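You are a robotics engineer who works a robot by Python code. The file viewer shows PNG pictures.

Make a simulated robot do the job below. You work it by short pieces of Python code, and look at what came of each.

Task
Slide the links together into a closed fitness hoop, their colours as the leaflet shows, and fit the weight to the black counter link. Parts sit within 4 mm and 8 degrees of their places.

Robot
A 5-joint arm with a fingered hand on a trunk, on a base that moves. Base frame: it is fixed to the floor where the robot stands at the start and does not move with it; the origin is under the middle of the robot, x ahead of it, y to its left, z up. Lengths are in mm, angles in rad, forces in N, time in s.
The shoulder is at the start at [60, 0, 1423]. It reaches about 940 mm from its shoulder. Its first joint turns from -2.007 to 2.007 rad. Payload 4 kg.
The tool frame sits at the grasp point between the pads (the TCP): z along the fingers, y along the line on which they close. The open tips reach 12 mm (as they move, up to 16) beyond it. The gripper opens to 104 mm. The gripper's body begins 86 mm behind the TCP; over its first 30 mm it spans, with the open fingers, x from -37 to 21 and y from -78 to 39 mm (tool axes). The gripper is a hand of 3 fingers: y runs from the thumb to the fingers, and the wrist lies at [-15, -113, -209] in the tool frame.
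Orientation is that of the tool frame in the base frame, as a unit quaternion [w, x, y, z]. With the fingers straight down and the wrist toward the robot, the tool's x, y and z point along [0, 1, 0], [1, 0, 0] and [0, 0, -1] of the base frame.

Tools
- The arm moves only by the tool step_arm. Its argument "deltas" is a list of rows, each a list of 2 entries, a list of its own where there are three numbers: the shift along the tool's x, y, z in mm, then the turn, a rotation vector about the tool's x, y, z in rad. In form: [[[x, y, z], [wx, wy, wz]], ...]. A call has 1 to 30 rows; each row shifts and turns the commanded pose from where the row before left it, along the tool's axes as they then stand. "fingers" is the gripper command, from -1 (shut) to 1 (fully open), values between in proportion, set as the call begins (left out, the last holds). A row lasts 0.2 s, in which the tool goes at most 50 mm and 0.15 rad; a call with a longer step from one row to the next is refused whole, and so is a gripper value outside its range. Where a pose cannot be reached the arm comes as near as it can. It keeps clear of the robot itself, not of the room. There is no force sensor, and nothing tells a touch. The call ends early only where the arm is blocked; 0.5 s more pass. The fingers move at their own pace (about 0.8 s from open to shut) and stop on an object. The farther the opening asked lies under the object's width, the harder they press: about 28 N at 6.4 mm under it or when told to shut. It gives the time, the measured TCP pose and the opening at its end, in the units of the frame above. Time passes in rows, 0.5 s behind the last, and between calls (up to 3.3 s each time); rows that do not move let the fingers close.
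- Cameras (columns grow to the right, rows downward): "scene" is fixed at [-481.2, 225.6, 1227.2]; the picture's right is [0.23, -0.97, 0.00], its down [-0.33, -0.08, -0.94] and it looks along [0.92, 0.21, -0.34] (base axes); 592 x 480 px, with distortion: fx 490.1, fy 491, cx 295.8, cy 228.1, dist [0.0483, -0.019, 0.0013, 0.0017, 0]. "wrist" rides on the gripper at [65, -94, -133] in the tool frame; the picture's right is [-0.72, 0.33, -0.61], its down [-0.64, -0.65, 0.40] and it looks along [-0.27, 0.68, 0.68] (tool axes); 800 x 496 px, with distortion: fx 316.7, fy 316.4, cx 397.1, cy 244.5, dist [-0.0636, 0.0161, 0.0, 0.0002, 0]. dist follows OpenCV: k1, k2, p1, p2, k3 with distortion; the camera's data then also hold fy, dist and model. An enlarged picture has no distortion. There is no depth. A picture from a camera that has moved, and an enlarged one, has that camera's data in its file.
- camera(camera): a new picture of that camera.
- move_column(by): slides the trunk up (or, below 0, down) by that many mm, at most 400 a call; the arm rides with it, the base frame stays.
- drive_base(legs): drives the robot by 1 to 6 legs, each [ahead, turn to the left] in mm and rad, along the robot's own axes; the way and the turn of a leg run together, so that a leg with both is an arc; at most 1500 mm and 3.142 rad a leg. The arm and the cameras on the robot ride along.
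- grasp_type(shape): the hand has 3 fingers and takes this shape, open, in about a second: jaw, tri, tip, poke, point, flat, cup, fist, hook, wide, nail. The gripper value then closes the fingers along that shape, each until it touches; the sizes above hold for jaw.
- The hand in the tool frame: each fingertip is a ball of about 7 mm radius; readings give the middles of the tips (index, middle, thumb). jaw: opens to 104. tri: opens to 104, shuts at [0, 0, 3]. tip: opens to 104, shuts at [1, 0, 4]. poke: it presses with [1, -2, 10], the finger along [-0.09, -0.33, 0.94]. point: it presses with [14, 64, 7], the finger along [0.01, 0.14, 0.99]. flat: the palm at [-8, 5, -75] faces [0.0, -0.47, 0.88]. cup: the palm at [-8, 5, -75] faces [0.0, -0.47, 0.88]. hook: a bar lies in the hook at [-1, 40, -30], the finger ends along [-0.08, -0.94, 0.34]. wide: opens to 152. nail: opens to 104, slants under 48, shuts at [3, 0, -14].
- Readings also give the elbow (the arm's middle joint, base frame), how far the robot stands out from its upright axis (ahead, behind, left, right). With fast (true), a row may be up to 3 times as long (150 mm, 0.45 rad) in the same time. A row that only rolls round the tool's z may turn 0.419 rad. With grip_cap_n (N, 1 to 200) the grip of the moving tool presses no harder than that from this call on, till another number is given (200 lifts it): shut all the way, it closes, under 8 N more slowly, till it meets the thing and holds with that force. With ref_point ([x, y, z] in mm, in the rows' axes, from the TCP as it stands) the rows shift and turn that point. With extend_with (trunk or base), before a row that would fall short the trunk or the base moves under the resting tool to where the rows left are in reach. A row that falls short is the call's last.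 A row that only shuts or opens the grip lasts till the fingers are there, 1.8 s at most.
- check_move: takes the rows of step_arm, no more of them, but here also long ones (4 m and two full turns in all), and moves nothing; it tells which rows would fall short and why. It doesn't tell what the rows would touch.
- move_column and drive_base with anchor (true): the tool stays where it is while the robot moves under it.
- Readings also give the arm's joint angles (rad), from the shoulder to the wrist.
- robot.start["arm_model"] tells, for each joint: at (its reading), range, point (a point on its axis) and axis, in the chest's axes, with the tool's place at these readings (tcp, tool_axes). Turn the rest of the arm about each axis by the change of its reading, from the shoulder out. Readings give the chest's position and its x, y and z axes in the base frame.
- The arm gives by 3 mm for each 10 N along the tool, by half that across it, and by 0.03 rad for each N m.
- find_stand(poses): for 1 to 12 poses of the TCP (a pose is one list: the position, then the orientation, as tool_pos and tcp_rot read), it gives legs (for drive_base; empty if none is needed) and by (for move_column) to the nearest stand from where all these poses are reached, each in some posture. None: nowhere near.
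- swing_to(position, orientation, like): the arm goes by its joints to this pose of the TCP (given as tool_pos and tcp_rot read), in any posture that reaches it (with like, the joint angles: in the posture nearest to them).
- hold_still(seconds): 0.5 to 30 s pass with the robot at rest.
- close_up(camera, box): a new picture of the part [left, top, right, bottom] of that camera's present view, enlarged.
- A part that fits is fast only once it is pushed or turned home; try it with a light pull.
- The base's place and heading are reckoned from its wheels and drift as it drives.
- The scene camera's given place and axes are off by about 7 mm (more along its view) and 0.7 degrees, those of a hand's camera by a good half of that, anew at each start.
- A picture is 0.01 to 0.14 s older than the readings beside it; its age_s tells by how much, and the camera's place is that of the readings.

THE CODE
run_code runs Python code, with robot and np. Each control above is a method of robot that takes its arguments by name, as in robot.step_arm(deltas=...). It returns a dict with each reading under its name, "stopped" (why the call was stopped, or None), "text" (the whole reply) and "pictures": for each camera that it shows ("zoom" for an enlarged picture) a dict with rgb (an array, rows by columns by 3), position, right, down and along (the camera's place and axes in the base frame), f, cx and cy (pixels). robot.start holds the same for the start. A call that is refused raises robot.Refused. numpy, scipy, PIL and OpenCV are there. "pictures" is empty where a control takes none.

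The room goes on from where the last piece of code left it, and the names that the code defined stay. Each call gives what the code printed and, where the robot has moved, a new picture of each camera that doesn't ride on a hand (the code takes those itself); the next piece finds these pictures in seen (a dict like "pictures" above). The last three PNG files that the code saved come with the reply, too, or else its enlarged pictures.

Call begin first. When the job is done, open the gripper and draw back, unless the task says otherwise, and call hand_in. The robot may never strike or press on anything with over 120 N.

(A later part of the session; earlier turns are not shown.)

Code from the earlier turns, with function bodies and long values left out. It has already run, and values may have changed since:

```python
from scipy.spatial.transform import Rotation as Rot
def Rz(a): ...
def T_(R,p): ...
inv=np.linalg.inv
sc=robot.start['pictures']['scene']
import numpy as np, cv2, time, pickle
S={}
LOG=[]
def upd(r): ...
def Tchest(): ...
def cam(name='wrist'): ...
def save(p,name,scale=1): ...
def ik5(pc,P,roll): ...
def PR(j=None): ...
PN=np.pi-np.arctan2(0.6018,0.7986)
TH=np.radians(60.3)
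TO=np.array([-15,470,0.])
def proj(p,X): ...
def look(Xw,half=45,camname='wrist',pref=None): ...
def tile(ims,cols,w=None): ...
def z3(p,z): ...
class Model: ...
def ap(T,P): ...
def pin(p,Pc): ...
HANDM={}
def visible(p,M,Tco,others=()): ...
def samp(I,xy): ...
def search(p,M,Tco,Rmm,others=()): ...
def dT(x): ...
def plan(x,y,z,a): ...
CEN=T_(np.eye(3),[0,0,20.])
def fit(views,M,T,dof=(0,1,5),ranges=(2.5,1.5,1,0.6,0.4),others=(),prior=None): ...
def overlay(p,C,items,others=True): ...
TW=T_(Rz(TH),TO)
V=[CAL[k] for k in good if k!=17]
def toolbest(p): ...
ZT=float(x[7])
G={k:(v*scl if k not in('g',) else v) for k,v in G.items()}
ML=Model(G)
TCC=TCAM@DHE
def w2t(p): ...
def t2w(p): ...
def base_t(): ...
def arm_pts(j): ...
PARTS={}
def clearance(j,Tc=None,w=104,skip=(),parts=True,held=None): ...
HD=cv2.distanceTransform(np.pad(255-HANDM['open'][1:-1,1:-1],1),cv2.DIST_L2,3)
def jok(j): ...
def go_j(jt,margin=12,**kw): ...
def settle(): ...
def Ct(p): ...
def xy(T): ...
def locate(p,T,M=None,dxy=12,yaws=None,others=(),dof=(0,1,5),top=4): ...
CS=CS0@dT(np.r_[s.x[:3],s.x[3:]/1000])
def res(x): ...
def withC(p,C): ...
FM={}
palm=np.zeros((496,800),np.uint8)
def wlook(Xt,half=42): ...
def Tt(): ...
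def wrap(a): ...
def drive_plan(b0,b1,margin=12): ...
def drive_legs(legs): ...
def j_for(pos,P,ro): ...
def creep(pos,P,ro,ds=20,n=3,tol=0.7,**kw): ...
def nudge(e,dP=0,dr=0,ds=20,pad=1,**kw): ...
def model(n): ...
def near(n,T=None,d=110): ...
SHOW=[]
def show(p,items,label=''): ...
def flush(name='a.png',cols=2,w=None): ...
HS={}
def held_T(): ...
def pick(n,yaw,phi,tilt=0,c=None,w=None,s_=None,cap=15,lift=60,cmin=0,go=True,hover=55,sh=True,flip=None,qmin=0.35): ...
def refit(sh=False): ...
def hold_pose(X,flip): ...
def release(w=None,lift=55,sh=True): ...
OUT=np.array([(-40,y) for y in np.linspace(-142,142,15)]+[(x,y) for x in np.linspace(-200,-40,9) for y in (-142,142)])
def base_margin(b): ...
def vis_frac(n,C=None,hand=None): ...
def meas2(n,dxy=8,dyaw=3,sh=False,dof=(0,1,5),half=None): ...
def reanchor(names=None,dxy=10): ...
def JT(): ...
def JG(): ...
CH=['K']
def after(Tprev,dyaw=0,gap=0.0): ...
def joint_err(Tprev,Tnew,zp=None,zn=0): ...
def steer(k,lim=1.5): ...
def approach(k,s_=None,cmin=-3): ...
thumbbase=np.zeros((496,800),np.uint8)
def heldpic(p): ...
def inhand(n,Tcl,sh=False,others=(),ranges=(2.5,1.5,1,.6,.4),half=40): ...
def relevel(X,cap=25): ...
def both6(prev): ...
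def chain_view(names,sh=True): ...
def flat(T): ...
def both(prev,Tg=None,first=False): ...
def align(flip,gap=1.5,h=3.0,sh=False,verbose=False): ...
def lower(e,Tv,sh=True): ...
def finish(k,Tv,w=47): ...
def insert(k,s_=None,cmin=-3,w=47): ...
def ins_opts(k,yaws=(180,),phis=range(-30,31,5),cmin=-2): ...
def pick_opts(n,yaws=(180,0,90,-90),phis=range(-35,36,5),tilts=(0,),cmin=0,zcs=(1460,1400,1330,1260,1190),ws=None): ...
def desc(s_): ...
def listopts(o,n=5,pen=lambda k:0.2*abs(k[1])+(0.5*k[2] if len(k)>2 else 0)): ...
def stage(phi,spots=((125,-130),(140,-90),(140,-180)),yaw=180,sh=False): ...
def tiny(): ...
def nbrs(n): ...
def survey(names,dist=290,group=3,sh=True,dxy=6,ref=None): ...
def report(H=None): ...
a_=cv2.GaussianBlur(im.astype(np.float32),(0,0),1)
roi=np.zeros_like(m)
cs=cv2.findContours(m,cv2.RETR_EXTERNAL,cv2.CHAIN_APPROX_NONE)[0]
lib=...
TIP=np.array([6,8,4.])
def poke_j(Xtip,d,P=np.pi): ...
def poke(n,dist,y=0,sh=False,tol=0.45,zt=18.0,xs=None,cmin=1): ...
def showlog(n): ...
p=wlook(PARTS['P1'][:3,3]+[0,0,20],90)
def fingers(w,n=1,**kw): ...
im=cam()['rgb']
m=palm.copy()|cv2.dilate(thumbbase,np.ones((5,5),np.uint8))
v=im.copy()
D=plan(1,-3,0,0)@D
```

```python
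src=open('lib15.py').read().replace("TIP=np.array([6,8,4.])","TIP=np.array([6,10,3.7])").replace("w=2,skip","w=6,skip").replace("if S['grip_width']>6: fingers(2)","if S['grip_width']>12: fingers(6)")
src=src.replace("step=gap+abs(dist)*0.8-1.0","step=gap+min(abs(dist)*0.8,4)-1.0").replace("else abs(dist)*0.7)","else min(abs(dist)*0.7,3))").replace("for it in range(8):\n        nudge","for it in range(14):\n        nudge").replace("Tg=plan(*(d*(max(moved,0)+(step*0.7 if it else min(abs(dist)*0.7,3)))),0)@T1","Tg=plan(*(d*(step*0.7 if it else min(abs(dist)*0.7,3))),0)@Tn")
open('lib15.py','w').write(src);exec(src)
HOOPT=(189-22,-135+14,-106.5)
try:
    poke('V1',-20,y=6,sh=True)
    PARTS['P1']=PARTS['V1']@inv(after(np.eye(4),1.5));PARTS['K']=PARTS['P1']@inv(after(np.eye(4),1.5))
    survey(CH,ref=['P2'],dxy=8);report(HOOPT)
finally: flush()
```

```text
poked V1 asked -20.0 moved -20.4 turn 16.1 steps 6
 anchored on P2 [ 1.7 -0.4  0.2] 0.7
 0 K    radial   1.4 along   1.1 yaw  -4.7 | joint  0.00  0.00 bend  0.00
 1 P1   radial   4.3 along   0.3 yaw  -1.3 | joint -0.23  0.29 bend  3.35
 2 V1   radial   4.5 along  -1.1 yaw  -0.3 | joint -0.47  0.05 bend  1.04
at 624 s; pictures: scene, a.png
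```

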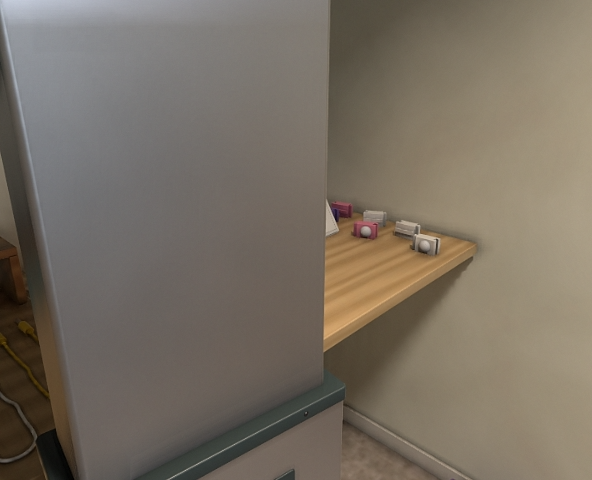

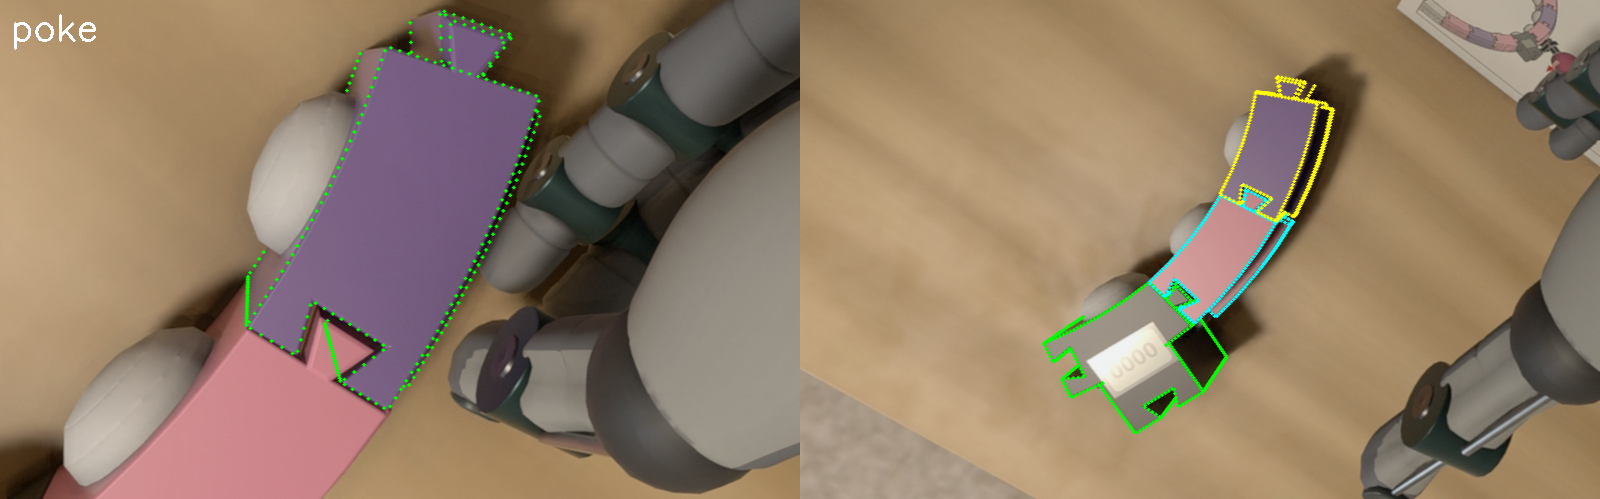

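```python
HOOPF=(189,-135,-106.5);HOOP=HOOPT
poke('V1',-4.5,y=0)
PARTS['P1']=PARTS['V1']@inv(after(np.eye(4),0.5));PARTS['K']=PARTS['P1']@inv(after(np.eye(4),3))
survey(CH,sh=False);report()
io=ins_opts(3);print('insert 3');listopts(io,6)
for n in ('P2','P5','W1'): print(n);listopts(pick_opts(n,yaws=(180,),cmin=-2),6)
tiny()
```

```text
fingers uneven 6 [[5.8, 3.6, 2.6], [-10.7, 5.0, 0.6], [-0.1, -3.0, -0.8]]
 poked V1 asked -4.5 moved -4.2 turn 4.1 steps 2
 0 K    radial   2.6 along  -1.2 yaw  -1.9 | joint  0.00  0.00 bend  0.00
 1 P1   radial   2.6 along  -1.6 yaw   1.1 | joint -0.08  0.58 bend  2.98
 2 V1   radial   0.1 along  -1.4 yaw   4.1 | joint  0.12  0.71 bend  2.97
insert 3
    (180, -10) [  8. 140.   0.] zc1330 f1 s550 cl24(leaf) c6
    (180, 10) [-29. -44.   0.] zc1400 f1 s430 cl14(leaf) c8
    (180, -15) [ 32. 189.   0.] zc1260 f1 s590 cl24(leaf) c12
    (180, 15) [-40. -69.   0.] zc1400 f1 s430 cl-1(leaf) c30
P2
    (180, -25, 0) [-127. -352.  -20.] zc1400 f0 s270 cl78(P3) c9
    (180, -30, 0) [-160. -351.    0.] zc1400 f0 s270 cl79(P3) c9
    (180, -20, 0) [ -67. -345.  -20.] zc1400 f0 s230 cl78(P3) c11
    (180, -35, 0) [-185. -331.    0.] zc1400 f0 s270 cl79(P3) c9
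    (180, -15, 0) [ -12. -355.    0.] zc1400 f0 s190 cl76(P3) c13
    (180, -10, 0) [  21. -372.    0.] zc1400 f0 s190 cl75(P3) c19
P5
W1
at 641 s; pictures: scene, a.png
```

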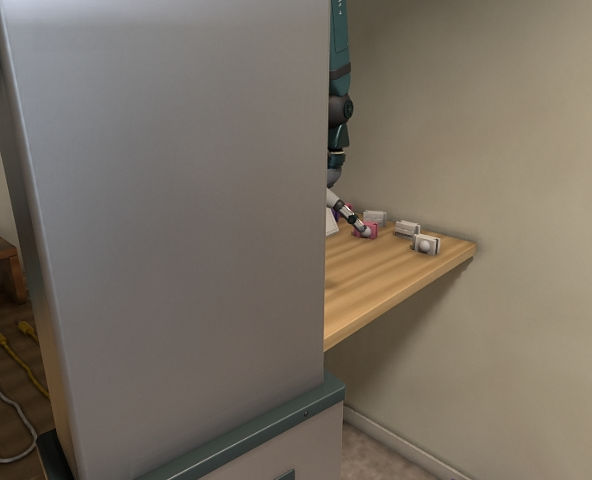

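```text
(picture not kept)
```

```python
t0=time.time()
try:
    pick('P2',180,-13,sh=False);insert(3)
finally: flush();print(time.time()-t0)
```

```text
pick P2 stand [  10. -350.    0.] zc 1400 flip 0 s 175 clear (75.62741371879011, 'P3')
base [   9.738 -350.698   -0.067] asked [   9.534 -349.681    0.   ] margin 41
 seen off by [-9.4 -2.6 -0.2] 0.87
 phi -11.8 clear (75.30201202327612, 'P3')
 closed 34.2 moved [ 3.3  0.8 -0.9 -0.3 -0.7  1.7] 0.87
 lifted 34.2 slip [ 1.1 -0.5  1.8  0.6  1.  -0.9] 0.76
insert stand [ 31. 149. -10.] zc 1400 flip 1 s 535 clear (27.44293459173651, 'leaf') steer -1.5
DRIVE stopped in leg 3: the robot was blocked (the scanner: something stands in the base's way); the commanded pose is now the measured one time_s: 688.8
tool_pos: [195.2, 156.0, 898.7]
tcp_rot: [0.085, -0.542, 0.835, 0.047]
grip_width: 33.8
shape: jaw
fingertips: [[6.5, 22.8, 4.0], [-10.0, 22.8, 3.9], [0.9, -27.2, 3.1]]
joint angles: [-0.024, 1.33, 0.0, 2.243, 0.0, 0.227, 2.817]
elbow: [374.4, 15.9, 1446.6]
trunk travel left (down, up): [-914.0, 76.0]
robot x, y, heading: [65.9, 268.9, -0.706]
stands out: [466.0, 286.0, 326.0, 326.0]
chest position: [66.2, 267.3, 1401.0]
chest axes: [[0.7626, -0.6469, -0.0001], [0.6469, 0.7626, -0.0001], [0.0001, 0.0, 1.0]]
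stopped in leg 3: the robot was blocked (the scanner: something stands in the base's way); the commanded pose is now the measured one
72.93439483642578
Traceback (most recent call last):
  File "code68", line 3, in <module>
    pick('P2',180,-13,sh=False);insert(3)
                                ~~~~~~^^^
RuntimeError: drive stopped
at 689 s; pictures: scene, 735_zoom.png, 737_zoom.png, 739_zoom.png
```

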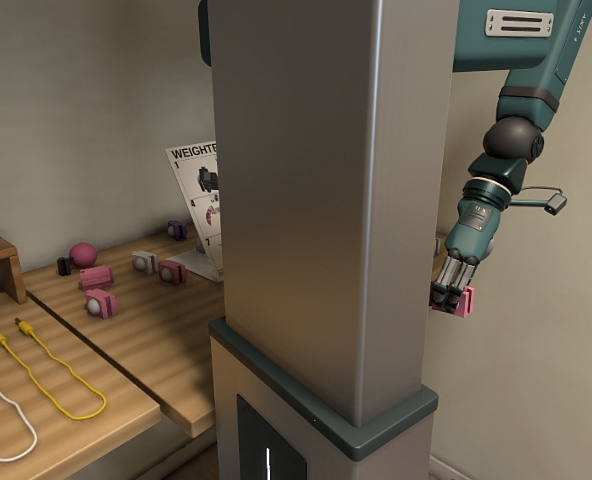

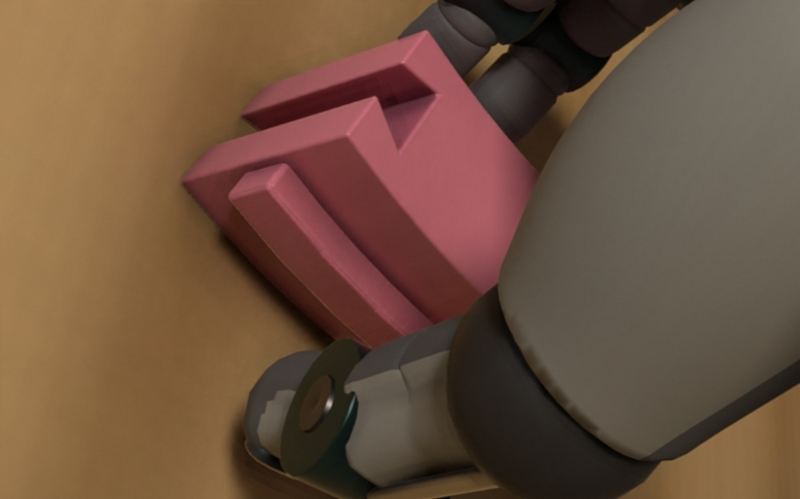

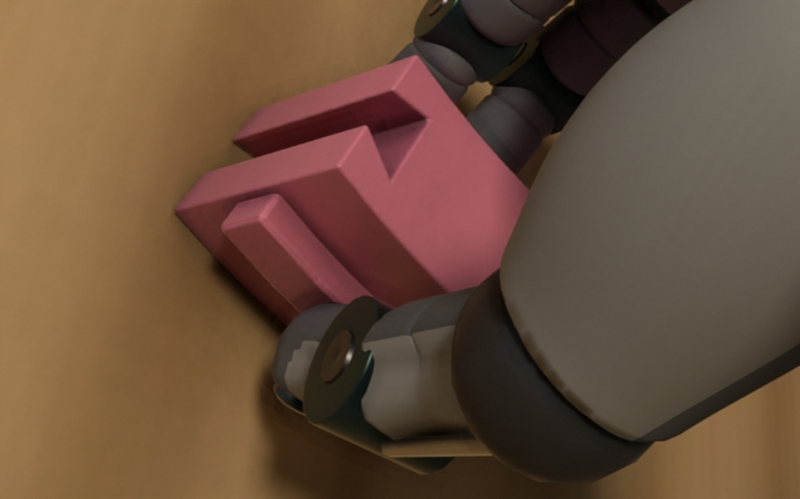

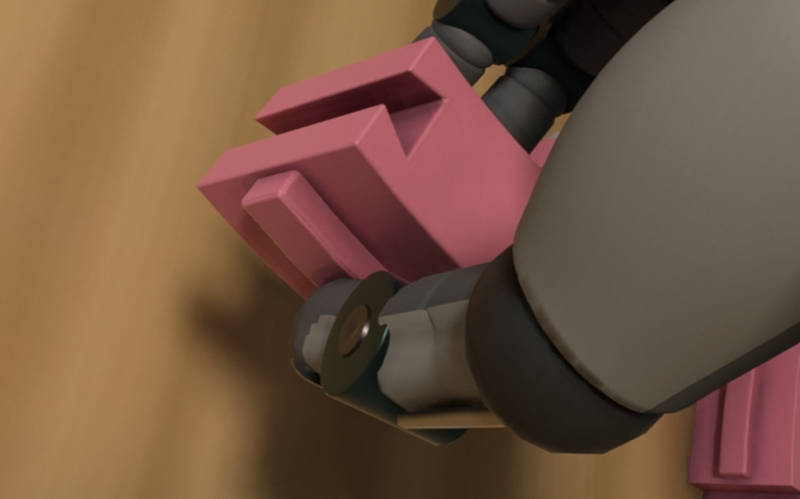

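```python
def flush(name='a.png',cols=2,w=None):
    if SHOW: save(tile(SHOW,min(cols,len(SHOW)),w),name)
    else: tiny()
    SHOW.clear()
b=base_t();print(b,base_margin(b))
for l in LOG[-4:]: print(l['time_s'],w2t(l['chest position'])[0],l['robot x, y, heading'])
print(drive_plan([19,-348,0],[31,149,-10]))
Tc=inv(TW)@Tchest()
p=robot.close_up(camera='scene',box=[130,300,450,480])['pictures']['zoom'];p=withC(p,CS);im=p['rgb'].copy()
for u in proj(p,ap(Tc,np.array([[x,y,z-Tc[2,3]] for x in (-43,-160) for y in (-135,135) for z in (781,912)]))): cv2.drawMarker(im,(int(u[0]),int(u[1])),(0,255,0),cv2.MARKER_CROSS,12,1)
save(im,'a.png',1.5)
```

```text
[-134.132 -173.502 -100.54 ] -23.399638769985017
669.7 [  20.495 -348.989 1402.5  ] [292.0, 311.5, 1.053]
676.4 [  20.396 -348.815 1402.1  ] [292.0, 311.5, 1.053]
677.6 [  20.905 -349.1   1401.7  ] [292.0, 311.5, 1.053]
688.8 [-134.132 -173.502 1401.   ] [65.9, 268.9, -0.706]
(np.float64(1487.3167505095194), [array([  19., -348.,    0.]), array([-171., -348.,    0.]), array([-171.   , -348.   ,  -97.013]), array([-106.873,  173.311,  -97.013]), array([-106.873,  173.311,  -10.   ]), array([ 31., 149., -10.])], [[-190, 0], [0, np.float64(-97.01277647384826)], [np.float64(-525.2400916664297), 0], [0, np.float64(87.01277647384826)], [140, 0]])
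at 689 s; pictures: a.png
```

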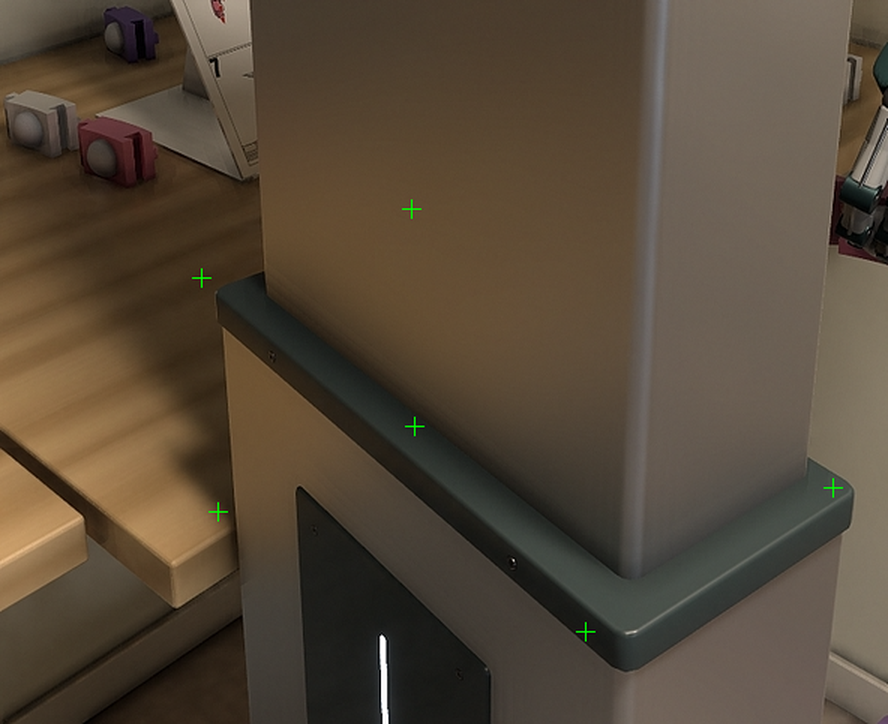

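```python
lib=r'''
def drive_plan(b0,b1,margin=45):
    b0=np.array(b0,float);b1=np.array(b1,float);u=lambda h:np.array([np.cos(np.radians(h)),np.sin(np.radians(h))])
    def tm(b):
        x,y,h=b;c,s=np.cos(np.radians(h)),np.sin(np.radians(h))
        X=x+OUT[:,0]*c-OUT[:,1]*s;Y=y+OUT[:,0]*s+OUT[:,1]*c
        return min(np.minimum(np.maximum(15-X,Y-30),72-X).min(),y+392+25,x+640,500-y)
    def seg(a,b,m): return all(tm(a+(b-a)*s)>m for s in np.linspace(0,1,9))
    ma=min(margin,tm(b0)-1);mb=min(margin,tm(b1)-1);short=np.hypot(*(b1-b0)[:2])<60;c=[]
    mm=min(ma,mb) if short else margin
    DS=[0,-30,-60,-100,-140,-190,-240,-300,30,70,120]
    for d1 in DS:
        pa=b0[:2]+d1*u(b0[2])
        for d2 in DS:
            pb=b1[:2]+d2*u(b1[2]);v=pb-pa;L=np.linalg.norm(v)
            for sg in (1,-1):
                h=np.degrees(np.arctan2(sg*v[1],sg*v[0])) if L>1.0 else b0[2]
                if abs(h)>92: continue
                cost=abs(d1)+abs(d2)+L+3*(abs(h-b0[2])+abs(b1[2]-h))+40*((d1!=0)+(d2!=0))
                c.append((cost,[b0,np.r_[pa,b0[2]],np.r_[pa,h],np.r_[pb,h],np.r_[pb,b1[2]],b1],[[d1,0],[0,h-b0[2]],[sg*L if L>1 else 0,0],[0,b1[2]-h],[-d2,0]]))
    c.sort(key=lambda z:z[0])
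    for x in c:
        W=x[1];d1=x[2][0][0];d2=x[2][4][0]
        if seg(W[0],W[1],ma) and seg(W[1],W[2],mm if d1 else ma) and seg(W[2],W[3],mm if d1 else min(ma,mm)) and seg(W[3],W[4],mm) and seg(W[4],W[5],mb): return x
'''
open('lib16.py','w').write(lib); exec(lib)
drive_legs([[0,25]]);print(base_t(),base_margin(base_t()))
drive_legs([[0,60],[-40,0]]);print(base_t(),base_margin(base_t()))
go_j(hold_pose([200,-190,ZT+70],1)[0],held=held_T());settle();print(refit())
print([(n,round(vis_frac(n),2)) for n in CH+['P3','P5']])
p=wlook(PARTS['P1'][:3,3]+[0,0,20],100);show(p,[(model(n),PARTS[n]) for n in CH]);flush()
```

```text
[-134.008 -173.316  -75.196] 21.94149478662598
[-174.012 -164.401  -13.195] 195.54301117545708
(array([ 0.62 , -0.802, -0.192, -2.477, -0.709, -0.815]), {'q': 0.76, 'rms': 0.099, 'n': 194})
[('K', np.float64(1.0)), ('P1', np.float64(1.0)), ('V1', np.float64(1.0)), ('P3', np.float64(0.0)), ('P5', 0)]
at 696 s; pictures: scene, a.png
```

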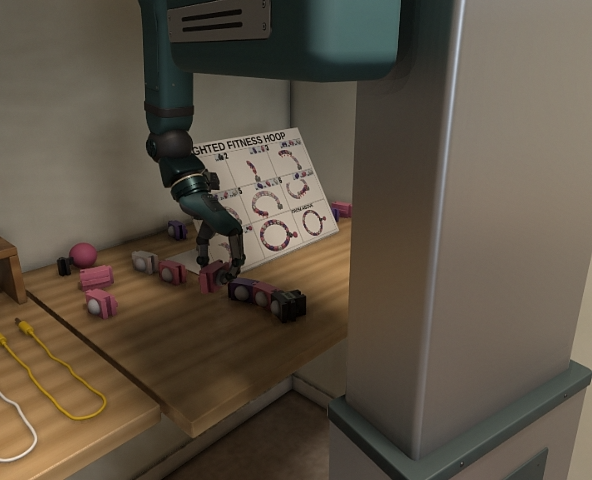

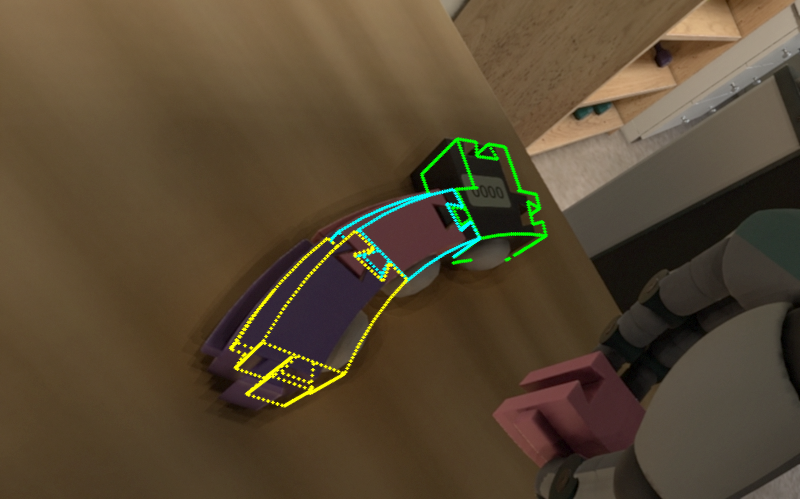

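```python
def scheck(names,dxy=8):
    out={}
    for k in names:
        p=look(t2w(PARTS[k][:3,3]+[0,0,20]),45,'scene',pref=withC(sc,TW@CS));T,q=locate(p,PARTS[k],model(k),dxy=dxy,yaws=np.radians([-3,0,3]),others=near(k),top=2);print('  scene',k,(xy(T)-xy(PARTS[k]))[[0,1,3]].round(1),q['q']);out[k]=(T,q['q'])
    return out
reanchor(['P1','V1'],dxy=15);scheck(CH+['P3'])
t0=time.time()
try: insert(3)
finally: flush();print(time.time()-t0)
```

```text
anchored on V1 [ 7.5 -3.2 -0.7] 0.8
  scene K [ 1.9 -0.1 -0.3] 0.75
  scene P1 [ 2.  -0.3 -0.1] 0.74
  scene V1 [1.8 0.2 0.4] 0.73
  scene P3 [ 0.7 -0.6  0.1] 0.77
insert stand [ 38. 164. -10.] zc 1330 flip 1 s 550 clear (27.342272361606653, 'leaf') steer -1.5
base [ 37.741 163.585  -9.888] asked [ 37.875 163.638 -10.   ] margin 41
 anchored on V1 [ 0.4 -2.9 -0.5] 0.8
 yaw off by -2.0
 yaw off by -0.1
 anchored on V1 [-0.7 -0.4 -0.1] 0.78
 yaw off by 0.1
  aligned [-0.32  1.79  3.17 -1.38 -0.2   0.21] its 2 0.82 0.77 228
  caught at -2.5 [-0.38  1.25  1.51  0.38 -8.14 -2.23] slip [-0.7  0.9 -0.6 -8.1 -1.1  1.2] 0.74 0.78
62.40521287918091
Traceback (most recent call last):
  File "code71", line 8, in <module>
    try: insert(3)
         ~~~~~~^^^
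RuntimeError: caught
at 727 s; pictures: scene, a.png
```

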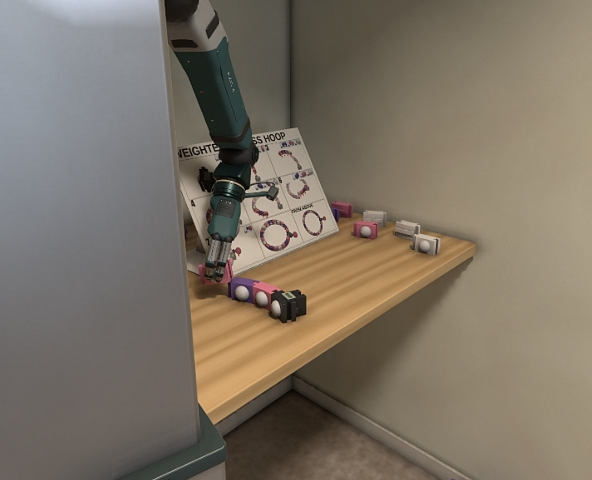

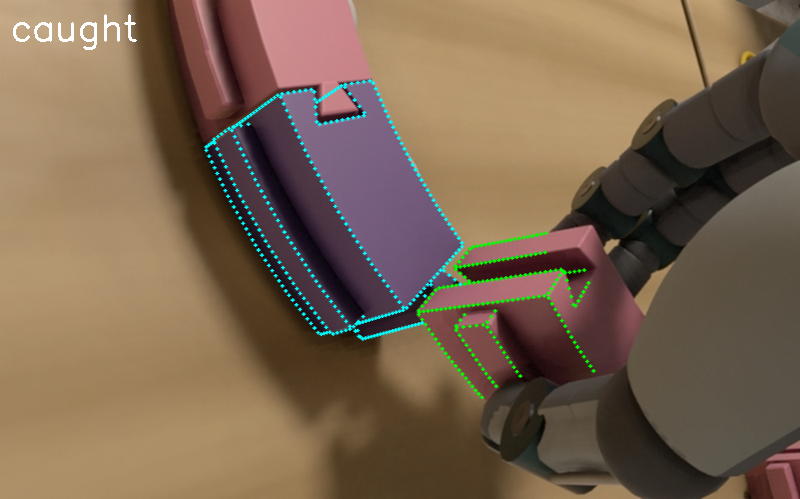

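```python
Th,Tv,qh,qp,slip,p=both('V1',HS['Tv']);print(joint_err(Tv,Th).round(2),'prev z',Tv[2,3]-ZT)
X=(Tv@JT()@plan(0,3,G['H'],0))[:3,3]
pw=wlook(X,20);SHOW.append(cv2.resize((255*(pw['rgb']/255.)**.6).astype(np.uint8),(800,499)));show(pw,[(ML,Th),(ML,Tv)])
ps=look(t2w(X),30,'scene',pref=withC(sc,TW@CS))
Tvs,q1=locate(ps,flat(Tv),dxy=5,yaws=np.radians([0]),others=near('V1'));D=Tvs@inv(flat(Tv))
Ths,q2=fit([(ps,CS)],ML,D@Th,dof=range(6),others=[(ML,Tvs)]);print('scene',joint_err(Tvs,Ths).round(2),q1,q2)
u=proj(withC(ps,CS),D@np.r_[X,1][:,None].reshape(4,)[None].T[:,0][None][0][None].T[:,0][None][0] if False else (D@np.r_[X,1])[:3])[0].astype(int)
for im in (ps['rgb'],overlay(ps,CS,[(ML,D@Th),(ML,Tvs)])): SHOW.append(cv2.resize(im[max(u[1]-100,0):u[1]+100,u[0]-160:u[0]+160],(800,499),interpolation=cv2.INTER_CUBIC))
flush()
```

```text
[ 0.25  0.97  2.49  0.04 -8.07 -1.9 ] prev z 0.16173003313167555
scene [-0.66  1.68  1.23 -0.08 -8.03 -1.64] {'q': 0.78, 'rms': 0.101, 'n': 188} {'q': 0.61, 'rms': 0.111, 'n': 210}
at 727 s; pictures: a.png
```

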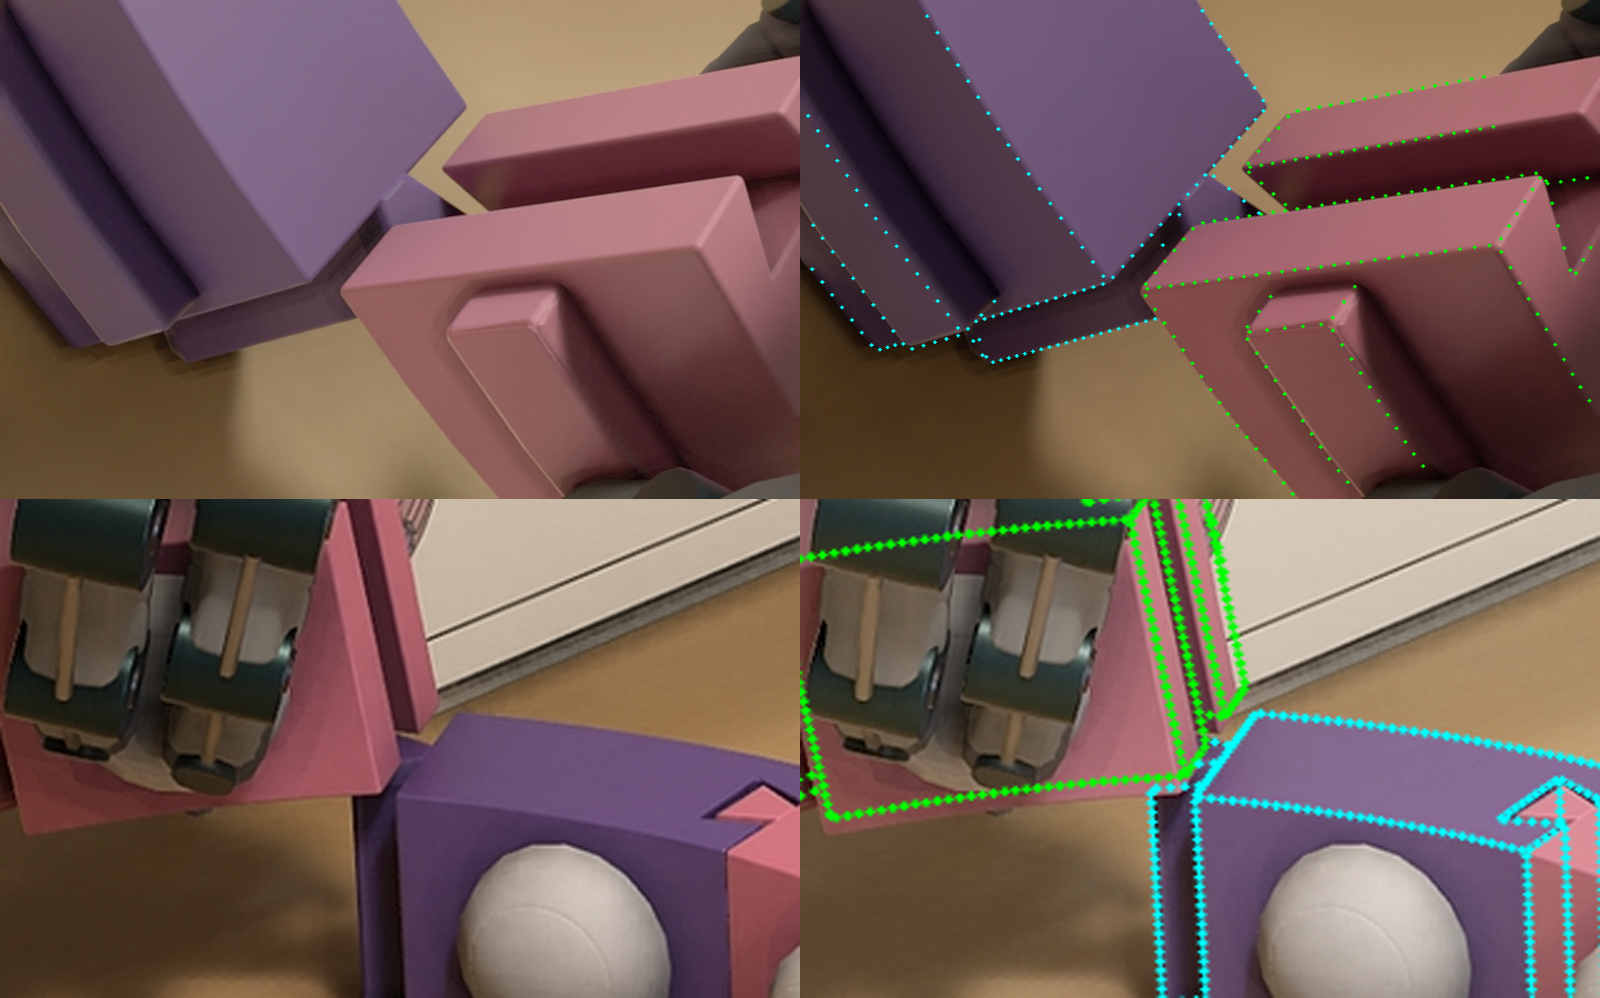

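```python
PICS=[]
res_=[]
for k in range(4):
    p=wlook(((Th@JG())[:3,3]+[0,0,18]+Tv[:3,3]+[0,0,20])/2,50+3*k);C=Ct(p);PICS.append(p)
    for dz in (-1.5,1.5):
        o=C[:3,3];sh=lambda T:T_(np.eye(3),(T[:3,3]+[0,0,20]-o)/np.linalg.norm(T[:3,3]+[0,0,20]-o)*dz)@T
        A_,qa=fit([(heldpic(p),C)],ML,sh(Th),dof=range(6),ranges=(2.5,1.5,1,.6,.4),others=[(ML,Tv)])
        B_,qb=fit([(p,C)],ML,sh(Tv),dof=(0,1,2,5),ranges=(2,1.2,.7,.4),others=[(ML,Th)]+near('V1'))
        print(k,dz,'held z %.2f prev z %.2f'%(A_[2,3]-ZT,B_[2,3]-ZT),joint_err(B_,A_).round(2))
# edge profiles
import matplotlib;matplotlib.use('Agg');import matplotlib.pyplot as plt
fig,ax=plt.subplots(4,7,figsize=(16,8));ax=ax.ravel();n_=0
for T,pp,oth in ((A_,heldpic(p),B_),(B_,p,A_)):
    Tco=inv(C)@T;i,uv,t,fs=visible(pp,ML,Tco,[(ML,inv(C)@oth)]);s=p['f']/Tco[2,3];n=np.c_[-t[:,1],t[:,0]];d=np.arange(-1.5,1.51,0.05)
    es=[e for e in np.unique(ML.ei[i]) if (ML.ei[i]==e).sum()>=5][:14]
    for e in es:
        m=ML.ei[i]==e;pr=samp(p['rgb'].astype(np.float32),uv[m][:,None]+d[None,:,None]*s*n[m][:,None]).mean(0)
        for ch,cn in enumerate('rgb'): ax[n_].plot(d,pr[:,ch],cn)
        ax[n_].axvline(0,c='k',lw=.5);ax[n_].set_title(str(ML.P[i][m].mean(0).round()),fontsize=8);ax[n_].tick_params(labelsize=6);n_+=1
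plt.tight_layout();plt.savefig('a.png',dpi=95)
```

```text
0 -1.5 held z 36.00 prev z 0.13 [ 0.26  0.96  2.48  0.02 -8.11 -1.92]
0 1.5 held z 36.01 prev z 0.08 [ 0.31  0.94  2.53 -0.   -8.11 -1.91]
1 -1.5 held z 36.07 prev z 0.16 [ 0.25  0.97  2.5   0.02 -8.08 -1.89]
1 1.5 held z 36.07 prev z 0.15 [ 0.26  0.97  2.52  0.02 -8.09 -1.9 ]
2 -1.5 held z 36.02 prev z 0.11 [ 0.25  0.98  2.49  0.05 -8.04 -1.88]
2 1.5 held z 36.02 prev z 0.10 [ 0.24  0.99  2.49  0.06 -8.02 -1.85]
3 -1.5 held z 36.08 prev z 0.19 [ 0.24  0.98  2.49  0.04 -8.07 -1.91]
3 1.5 held z 36.08 prev z 0.15 [ 0.26  0.97  2.51  0.06 -8.05 -1.9 ]
Traceback (most recent call last):
  File "code73", line 11, in <module>
    import matplotlib;matplotlib.use('Agg');import matplotlib.pyplot as plt
    ^^^^^^^^^^^^^^^^^
ModuleNotFoundError: No module named 'matplotlib'
at 727 s; pictures: 785_zoom.png, 786_zoom.png, 787_zoom.png
```

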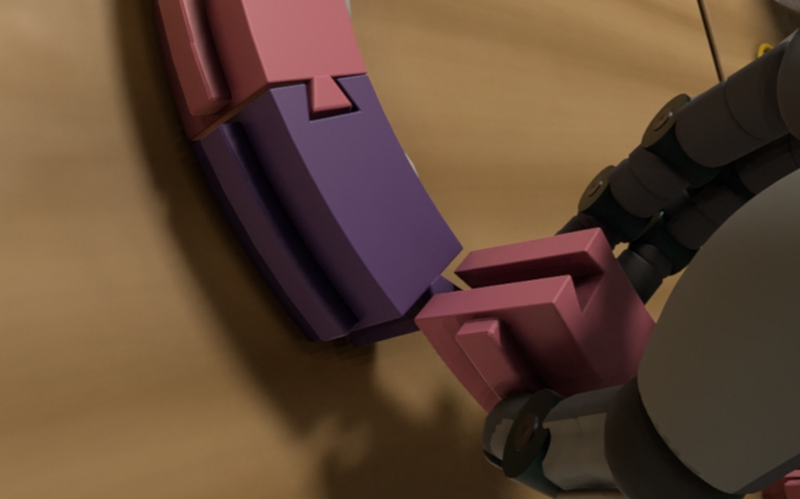

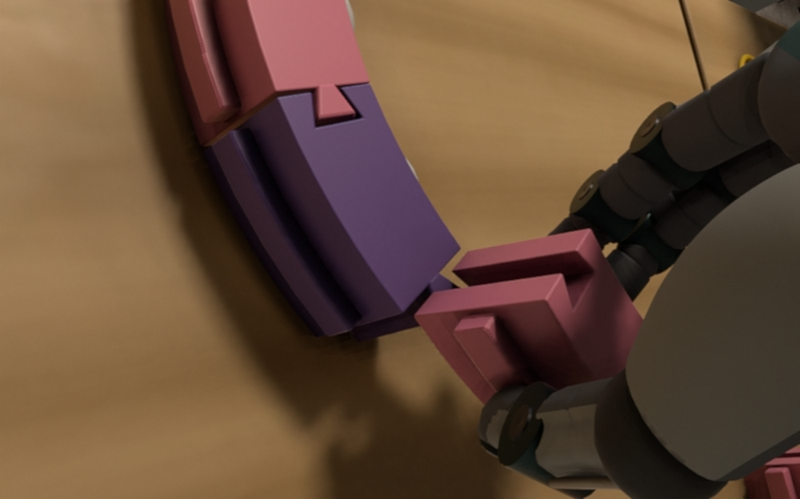

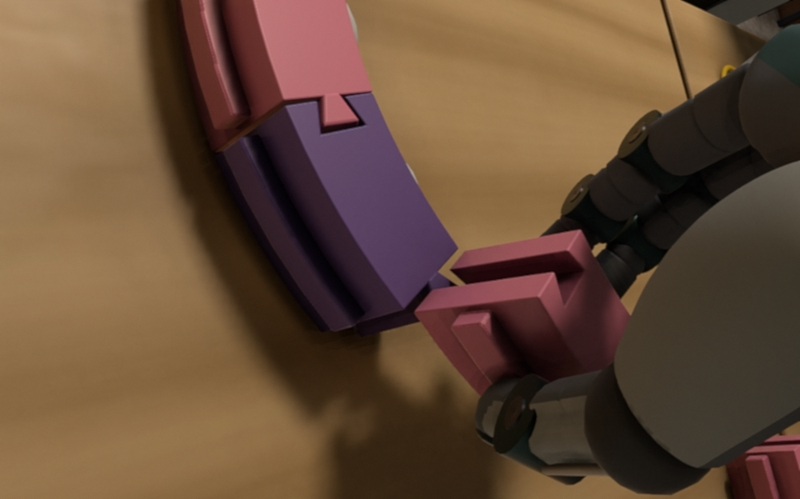

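```python
def edge_res(p,C,T,others=(),M=None):
    M=M or ML;Tco=inv(C)@T;i,q,n,w,wa=search(p,M,Tco,0.7,[(m,inv(C)@t) for m,t in others]);s=p['f']/Tco[2,3]
    r=np.sum((q-pin(p,ap(Tco,M.P[i])))*n,1)/s;cen=pin(p,ap(Tco,np.array([[0,0,18.]])))[0]
    sg=np.sign(np.sum((q-cen)*n,1));out=[]
    for e in np.unique(M.ei[i]):
        m=(M.ei[i]==e)&(w>0.15)
        if m.sum()>=4: out.append((M.P[i][m].mean(0).round(1),np.abs(M.D[i][m][0]).round(1),m.sum(),round(float(np.median((r*sg)[m])),2),round(float((r[m]).std()),2)))
    return out
for x in edge_res(heldpic(p),C,A_,[(ML,B_)]): print(*x)
tiny()
```

```text
[ 11.5 -20.6  36.5] [0.1 1.  0. ] 9 0.06 0.07
[ 11.5 -20.6   0. ] [0.1 1.  0. ] 9 0.11 0.14
[ 10.7 -27.4  18.3] [0. 0. 1.] 27 -0.01 0.09
[12.5 -9.2 36.5] [0. 1. 0.] 6 0.11 0.18
[12.6 -6.9  0. ] [0. 1. 0.] 9 -0.1 0.09
[-13.1  -6.6  36.5] [0. 1. 0.] 7 0.09 0.05
[-14.  -17.6  36.5] [0.1 1.  0. ] 8 -0.05 0.17
[-10.3 -24.1  36.5] [1.  0.2 0. ] 5 -0.23 0.14
[-10.3 -24.1   0. ] [1.  0.2 0. ] 5 0.33 0.23
[-14.6 -23.4  18.3] [0. 0. 1.] 27 -0.04 0.12
[ -6.8 -20.5  36.5] [0.2 1.  0. ] 5 -0.21 0.05
[ -6.6 -21.4   0. ] [0.2 1.  0. ] 4 0.06 0.03
[ -6.  -24.8  18.3] [0. 0. 1.] 27 -0.01 0.05
[ -0.7 -17.4  36.5] [1.  0.2 0. ] 9 -0.29 0.5
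[ -7.6 -16.3  31.8] [0. 0. 1.] 7 -0.19 0.32
[  4.1 -22.2  36.5] [0.5 0.9 0. ] 5 -0.07 0.08
[  6.4 -26.7  36.5] [1.  0.2 0. ] 6 -0.43 0.16
[  6.4 -26.7   0. ] [1.  0.2 0. ] 6 0.4 0.03
[  2.  -26.   18.3] [0. 0. 1.] 27 0.09 0.08
[ 16.7 -19.7  22.4] [0.1 1.  0. ] 7 -0.41 0.41
[ 16.7 -19.9  13.7] [0.1 1.  0. ] 9 0.1 0.06
[ 15.9 -26.5  18.1] [0. 0. 1.] 5 0.35 0.14
at 727 s; pictures: a.png
```

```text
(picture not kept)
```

```python
def setdown(X,w=54):
    """put the held link flat on the table with the hand as it stands"""
    P,ro=PR();Th=Tt()@held_T();nudge([0,0,max(0,ZT+52-Th[2,3])],ds=8)
    T=Tt();Th=T@held_T();off=T[:3,3]-(Th@CEN)[:3,3]+[0,0,20]
    creep(np.array([X[0],X[1],ZT+52])+off,P,ro,n=1);creep(np.array([X[0],X[1],ZT+9])+off,P,ro,n=1)
    nudge([0,0,ZT+20-0.8-(Tt()@held_T()@CEN)[2,3]],ds=2)
    Tf=flat(Tt()@held_T()@CEN);HS['Tcl']=inv(Tt()@TCC)@Tf
    return release(w,sh=False)
setdown((215,-140))
fingers(104);X0=PARTS['P2'][:3,3]+[0,0,19];rng=np.random.default_rng(3);Tc=inv(TW)@Tchest();cands=[]
for k in range(30000):
    pt=X0+[rng.uniform(-70,70),rng.uniform(-70,70),rng.uniform(25,90)];P=PN+rng.uniform(-0.1,1.4);ro=rng.uniform(-2.9,2.9)
    j=ik5(ap(inv(Tc),pt[None])[0],P,ro)
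    if not jok(j): continue
    C=Tc@arm_pts(j)[3]@TCC;c=ap(inv(C),X0[None])[0];d=np.linalg.norm(c)
    if not 135<d<215 or c[2]<0.85*d: continue
    u,v=316.7*c[0]/c[2]+397,316.4*c[1]/c[2]+244
    if HD[int(v),int(u)]<316*33/c[2]: continue
    dl=inv(PARTS['P2'])[:3,:3]@(C[:3,3]-X0)/d;cands.append((j,dl,d))
print(len(cands));sel=[]
for az in range(0,360,36):
    el=np.radians(42 if az%72 else 58);w_=np.array([np.cos(el)*np.cos(np.radians(az)),np.cos(el)*np.sin(np.radians(az)),np.sin(el)])
    for j,dl,d in sorted(cands,key=lambda z:-z[1]@w_+z[2]/8000)[:60]:
        if clearance(j)[0]>14: sel.append(j);break
sel.sort(key=lambda j:-j[6]);CV=[]
for j in sel:
    go_j(j);settle();p=wlook(X0,38);T,q=locate(p,PARTS['P2'],dxy=4,yaws=np.radians([0]));p['Tt']=T;p['TW']=TW.copy();CV.append(p);show(p,[(ML,T)]);print(xy(T),q)
flush(cols=4,w=400)
```

```text
released P2 [ 214.2 -139.2  -49.8] shift [ 0.1  0.7 -0.8] 0.81
4210
[ 213.759 -138.797  781.295  -49.81 ] {'q': 0.63, 'rms': 0.106, 'n': 213}
[ 215.318 -138.566  781.295  -49.856] {'q': 0.62, 'rms': 0.111, 'n': 244}
[ 214.015 -139.321  781.295  -49.87 ] {'q': 0.77, 'rms': 0.127, 'n': 334}
[ 213.521 -139.335  781.295  -49.714] {'q': 0.65, 'rms': 0.129, 'n': 287}
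[ 214.078 -139.021  781.295  -49.649] {'q': 0.71, 'rms': 0.122, 'n': 315}
[ 214.026 -138.822  781.295  -49.823] {'q': 0.74, 'rms': 0.104, 'n': 217}
[ 214.131 -138.168  781.295  -49.86 ] {'q': 0.72, 'rms': 0.113, 'n': 246}
[ 212.956 -137.736  781.295  -49.851] {'q': 0.53, 'rms': 0.111, 'n': 188}
[ 213.424 -137.26   781.295  -49.727] {'q': 0.73, 'rms': 0.087, 'n': 167}
[ 214.743 -139.715  781.295  -49.762] {'q': 0.8, 'rms': 0.102, 'n': 303}
at 775 s; pictures: scene, a.png
```

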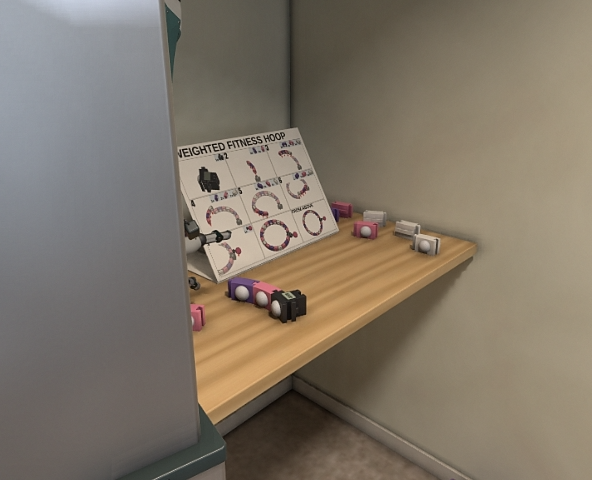

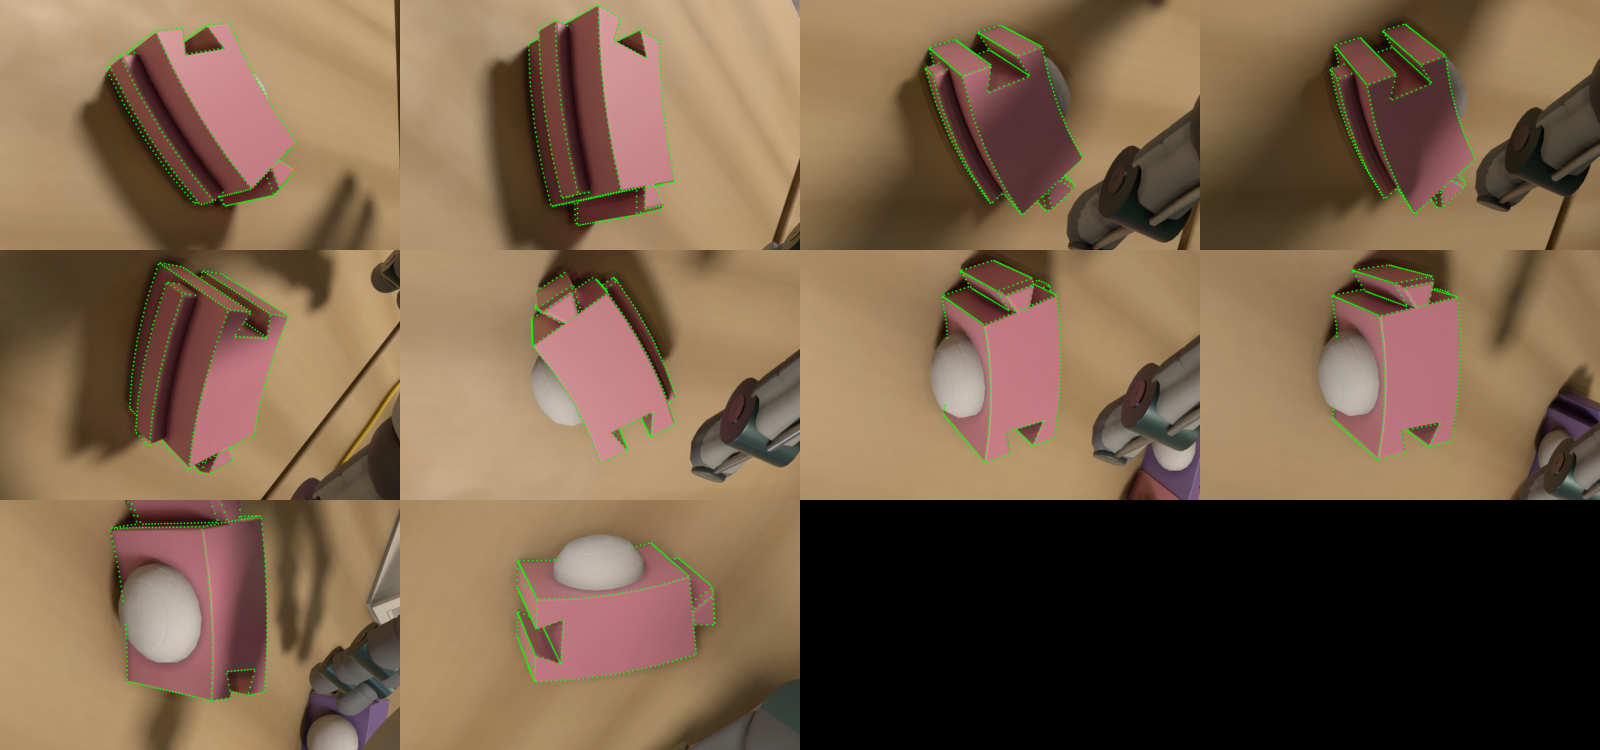

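```python
lib=r'''
def tenon(T,G,E,F,H):
    g=G['g']
    full=[T(-G['tn'],-g),T(G['tn'],-g),T(G['tw'],G['td']),T(-G['tw'],G['td'])]
    sm=[T(-G['tn']+G['cn'],-g),T(G['tn']-G['cn'],-g),T(G['tw']-G['cw'],G['td']-G['cd']),T(-G['tw']+G['cw'],G['td']-G['cd'])]
    zs=[G['tz0'],G['tz0']+G['ch'],H-G['tz1']-G['ch'],H-G['tz1']]
    L=[[z3(p,z) for p in pl] for pl,z in zip((sm,full,full,sm),zs)]
    for k in range(3):
        for i in range(4):
            j=(i+1)%4
            F.append((L[k][i],L[k][j],L[k+1][j]));F.append((L[k][i],L[k+1][j],L[k+1][i]))
            if i>=2 or k==1: E.append((L[k][i],L[k+1][i],1. if i>=2 else 0.3))
    for k in range(4):
        for i in (1,2,3): E.append((L[k][i],L[k][(i+1)%4],(0.4,0.4,0.5,1.)[k]))
    F.append((L[3][0],L[3][1],L[3][2]));F.append((L[3][0],L[3][2],L[3][3]))
'''
open('lib17.py','w').write(lib); exec(lib)
Gold=dict(G);TCCold=TCC.copy();ZTold=ZT
G2=dict(G);G2.update(cn=0.74,cw=1.6,cd=1.24,H=37.3,ch=3.5,rz0=14.1,rz1=23.0)
TW0=T_(Rz(TH),TO)
BV=[dict(p=p,g=0 if p['obj']=='P1' else 1,T=inv(TW0)@toolbest(p),x=np.zeros(6)) for p in V]+[dict(p=p,g=2,T=inv(p['TW'])@toolbest(p),x=np.zeros(6)) for p in CV]
OB=np.array([[91,-89,np.radians(86.9)],[241.5,-112.6,np.radians(-109.5)],[214,-138.8,np.radians(-49.8)]])
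keys=['Rm','ti','to','H','gm','gb','gd','tn','tw','td','ch','cn','cw','cd','rz0','rz1','rp','rm','tz0','tz1']
HE=TCC.copy();Z=ZT;M2=Model(G2)
sc6=np.array([1,1,1,1/200,1/200,1/200])
def tco(v,HE,OB,Z,x): return inv(v['T']@HE@dT(x*sc6))@plan(OB[v['g'],0],OB[v['g'],1],Z,OB[v['g'],2])
for v in BV:
    T0_=tco(v,HE,OB,Z,v['x']);T1,q=fit([(v['p'],np.eye(4))],M2,T0_,dof=(0,1,2,5),ranges=(2.5,1.5,1,.7));D=T0_@inv(T1);v['x']=np.r_[D[:3,3],Rot.from_matrix(D[:3,:3]).as_rotvec()*200]
for Rmm in (1.2,1,.8,.7,.6,.5,.5,.4,.4,.4):
    ms=[search(v['p'],M2,tco(v,HE,OB,Z,v['x']),Rmm) for v in BV];nk=len(keys);N=nk+16+6*len(BV)
    def unpack(x): return HE@dT(x[nk:nk+6]*sc6),OB+x[nk+7:nk+16].reshape(3,3)*[1,1,1/30],Z+x[nk+6]
    def res(x):
        Gx=dict(G2)
        for k,a_ in zip(keys,x): Gx[k]=G2[k]+a_
        if np.any(x[:nk]) or res.dirty: M2.setG(Gx);res.dirty=bool(np.any(x[:nk]))
        he,ob,z=unpack(x);out=[]
        for n,(v,m) in enumerate(zip(BV,ms)):
            T=tco(v,he,ob,z,v['x']+x[nk+16+6*n:nk+22+6*n]);out.append(np.sum((pin(v['p'],ap(T,M2.P[m[0]]))-m[1])*m[2],1)*T[2,3]/v['p']['f'])
        return np.concatenate(out)
    res.dirty=True;r0=res(np.zeros(N));Jm=np.array([(res(np.eye(N)[k]*0.003)-r0)/0.003 for k in range(N)]).T
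    w0=np.concatenate([m[3] for m in ms])/0.25**2;pw=np.r_[np.full(nk+16,0.02),np.tile([1/.35**2]*3+[1/.3**2]*3,len(BV))];px=np.r_[np.zeros(nk+16),np.concatenate([v['x'] for v in BV])];x=np.zeros(N)
    for it in range(10):
        r=r0+Jm@x;w=w0/(1+(r/max(Rmm*0.35,0.15))**2);x=np.linalg.solve(Jm.T@(w[:,None]*Jm)+np.diag(pw),-Jm.T@(w*r0)-pw*px)
    HE,OB,Z=unpack(x)
    for k,a_ in zip(keys,x): G2[k]=float(G2[k]+a_)
    for n,v in enumerate(BV): v['x']=v['x']+x[nk+16+6*n:nk+22+6*n]
    M2.setG(G2)
print({k:round(float(v),2) for k,v in G2.items()},'inl',(w0*(abs(r)<0.2)).sum()/w0.sum(),'Z',Z)
print('handeye change',(inv(TCC)@HE)[:3,3],Rot.from_matrix((inv(TCC)@HE)[:3,:3]).as_rotvec(),'cam in tool',HE[:3,3],TCC[:3,3]);print(np.array([v['x'] for v in BV]).std(0))
M2=Model(G2);p=PICS[-1];C=Ct(p)
A2,qa=fit([(heldpic(p),C)],M2,A_,dof=range(6),ranges=(2.5,1.5,1,.6,.4),others=[(M2,B_)]);B2,qb=fit([(p,C)],M2,B_,dof=(0,1,2,5),ranges=(2,1.2,.7,.4),others=[(M2,A_)]+near('V1'))
print(joint_err(B2,A2,G2['H']).round(2),qa,qb,B2[2,3]-ZT);tiny()
```

```text
{'Rm': 163.96, 'ti': 12.88, 'to': 12.93, 'H': 37.55, 'g': 0.15, 'gm': 4.09, 'gb': 6.91, 'gd': 8.27, 'tn': 3.41, 'tw': 6.24, 'td': 8.2, 'tz0': -0.01, 'tz1': -0.17, 'ch': 2.81, 'ci': 1.24, 'rz0': 14.03, 'rz1': 24.37, 'rp': 4.97, 'rm': 2.13, 'dr': 15.18, 'dp': 8.38, 'kx': 38.28, 'kw': 15.83, 'wx': 7.5, 'ww': 11.0, 'nw': 5.0, 'nz0': 20.0, 'nz1': 31.0, 'cn': 1.14, 'cw': 1.08, 'cd': 1.16} inl 0.8552050703020687 Z 780.3820777446406
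handeye change [ 1.385 -0.629 -1.21 ] [-0.001 -0.004 -0.003] cam in tool [  61.881  -94.346 -130.62 ] [  62.154  -94.378 -128.696]
[0.25  0.16  0.31  0.16  0.157 0.099]
[-0.55  1.64  1.11  0.24 -7.85 -1.45] {'q': 0.8, 'rms': 0.106, 'n': 200} {'q': 0.86, 'rms': 0.104, 'n': 269} -2.031864970272977
at 775 s; pictures: a.png
```

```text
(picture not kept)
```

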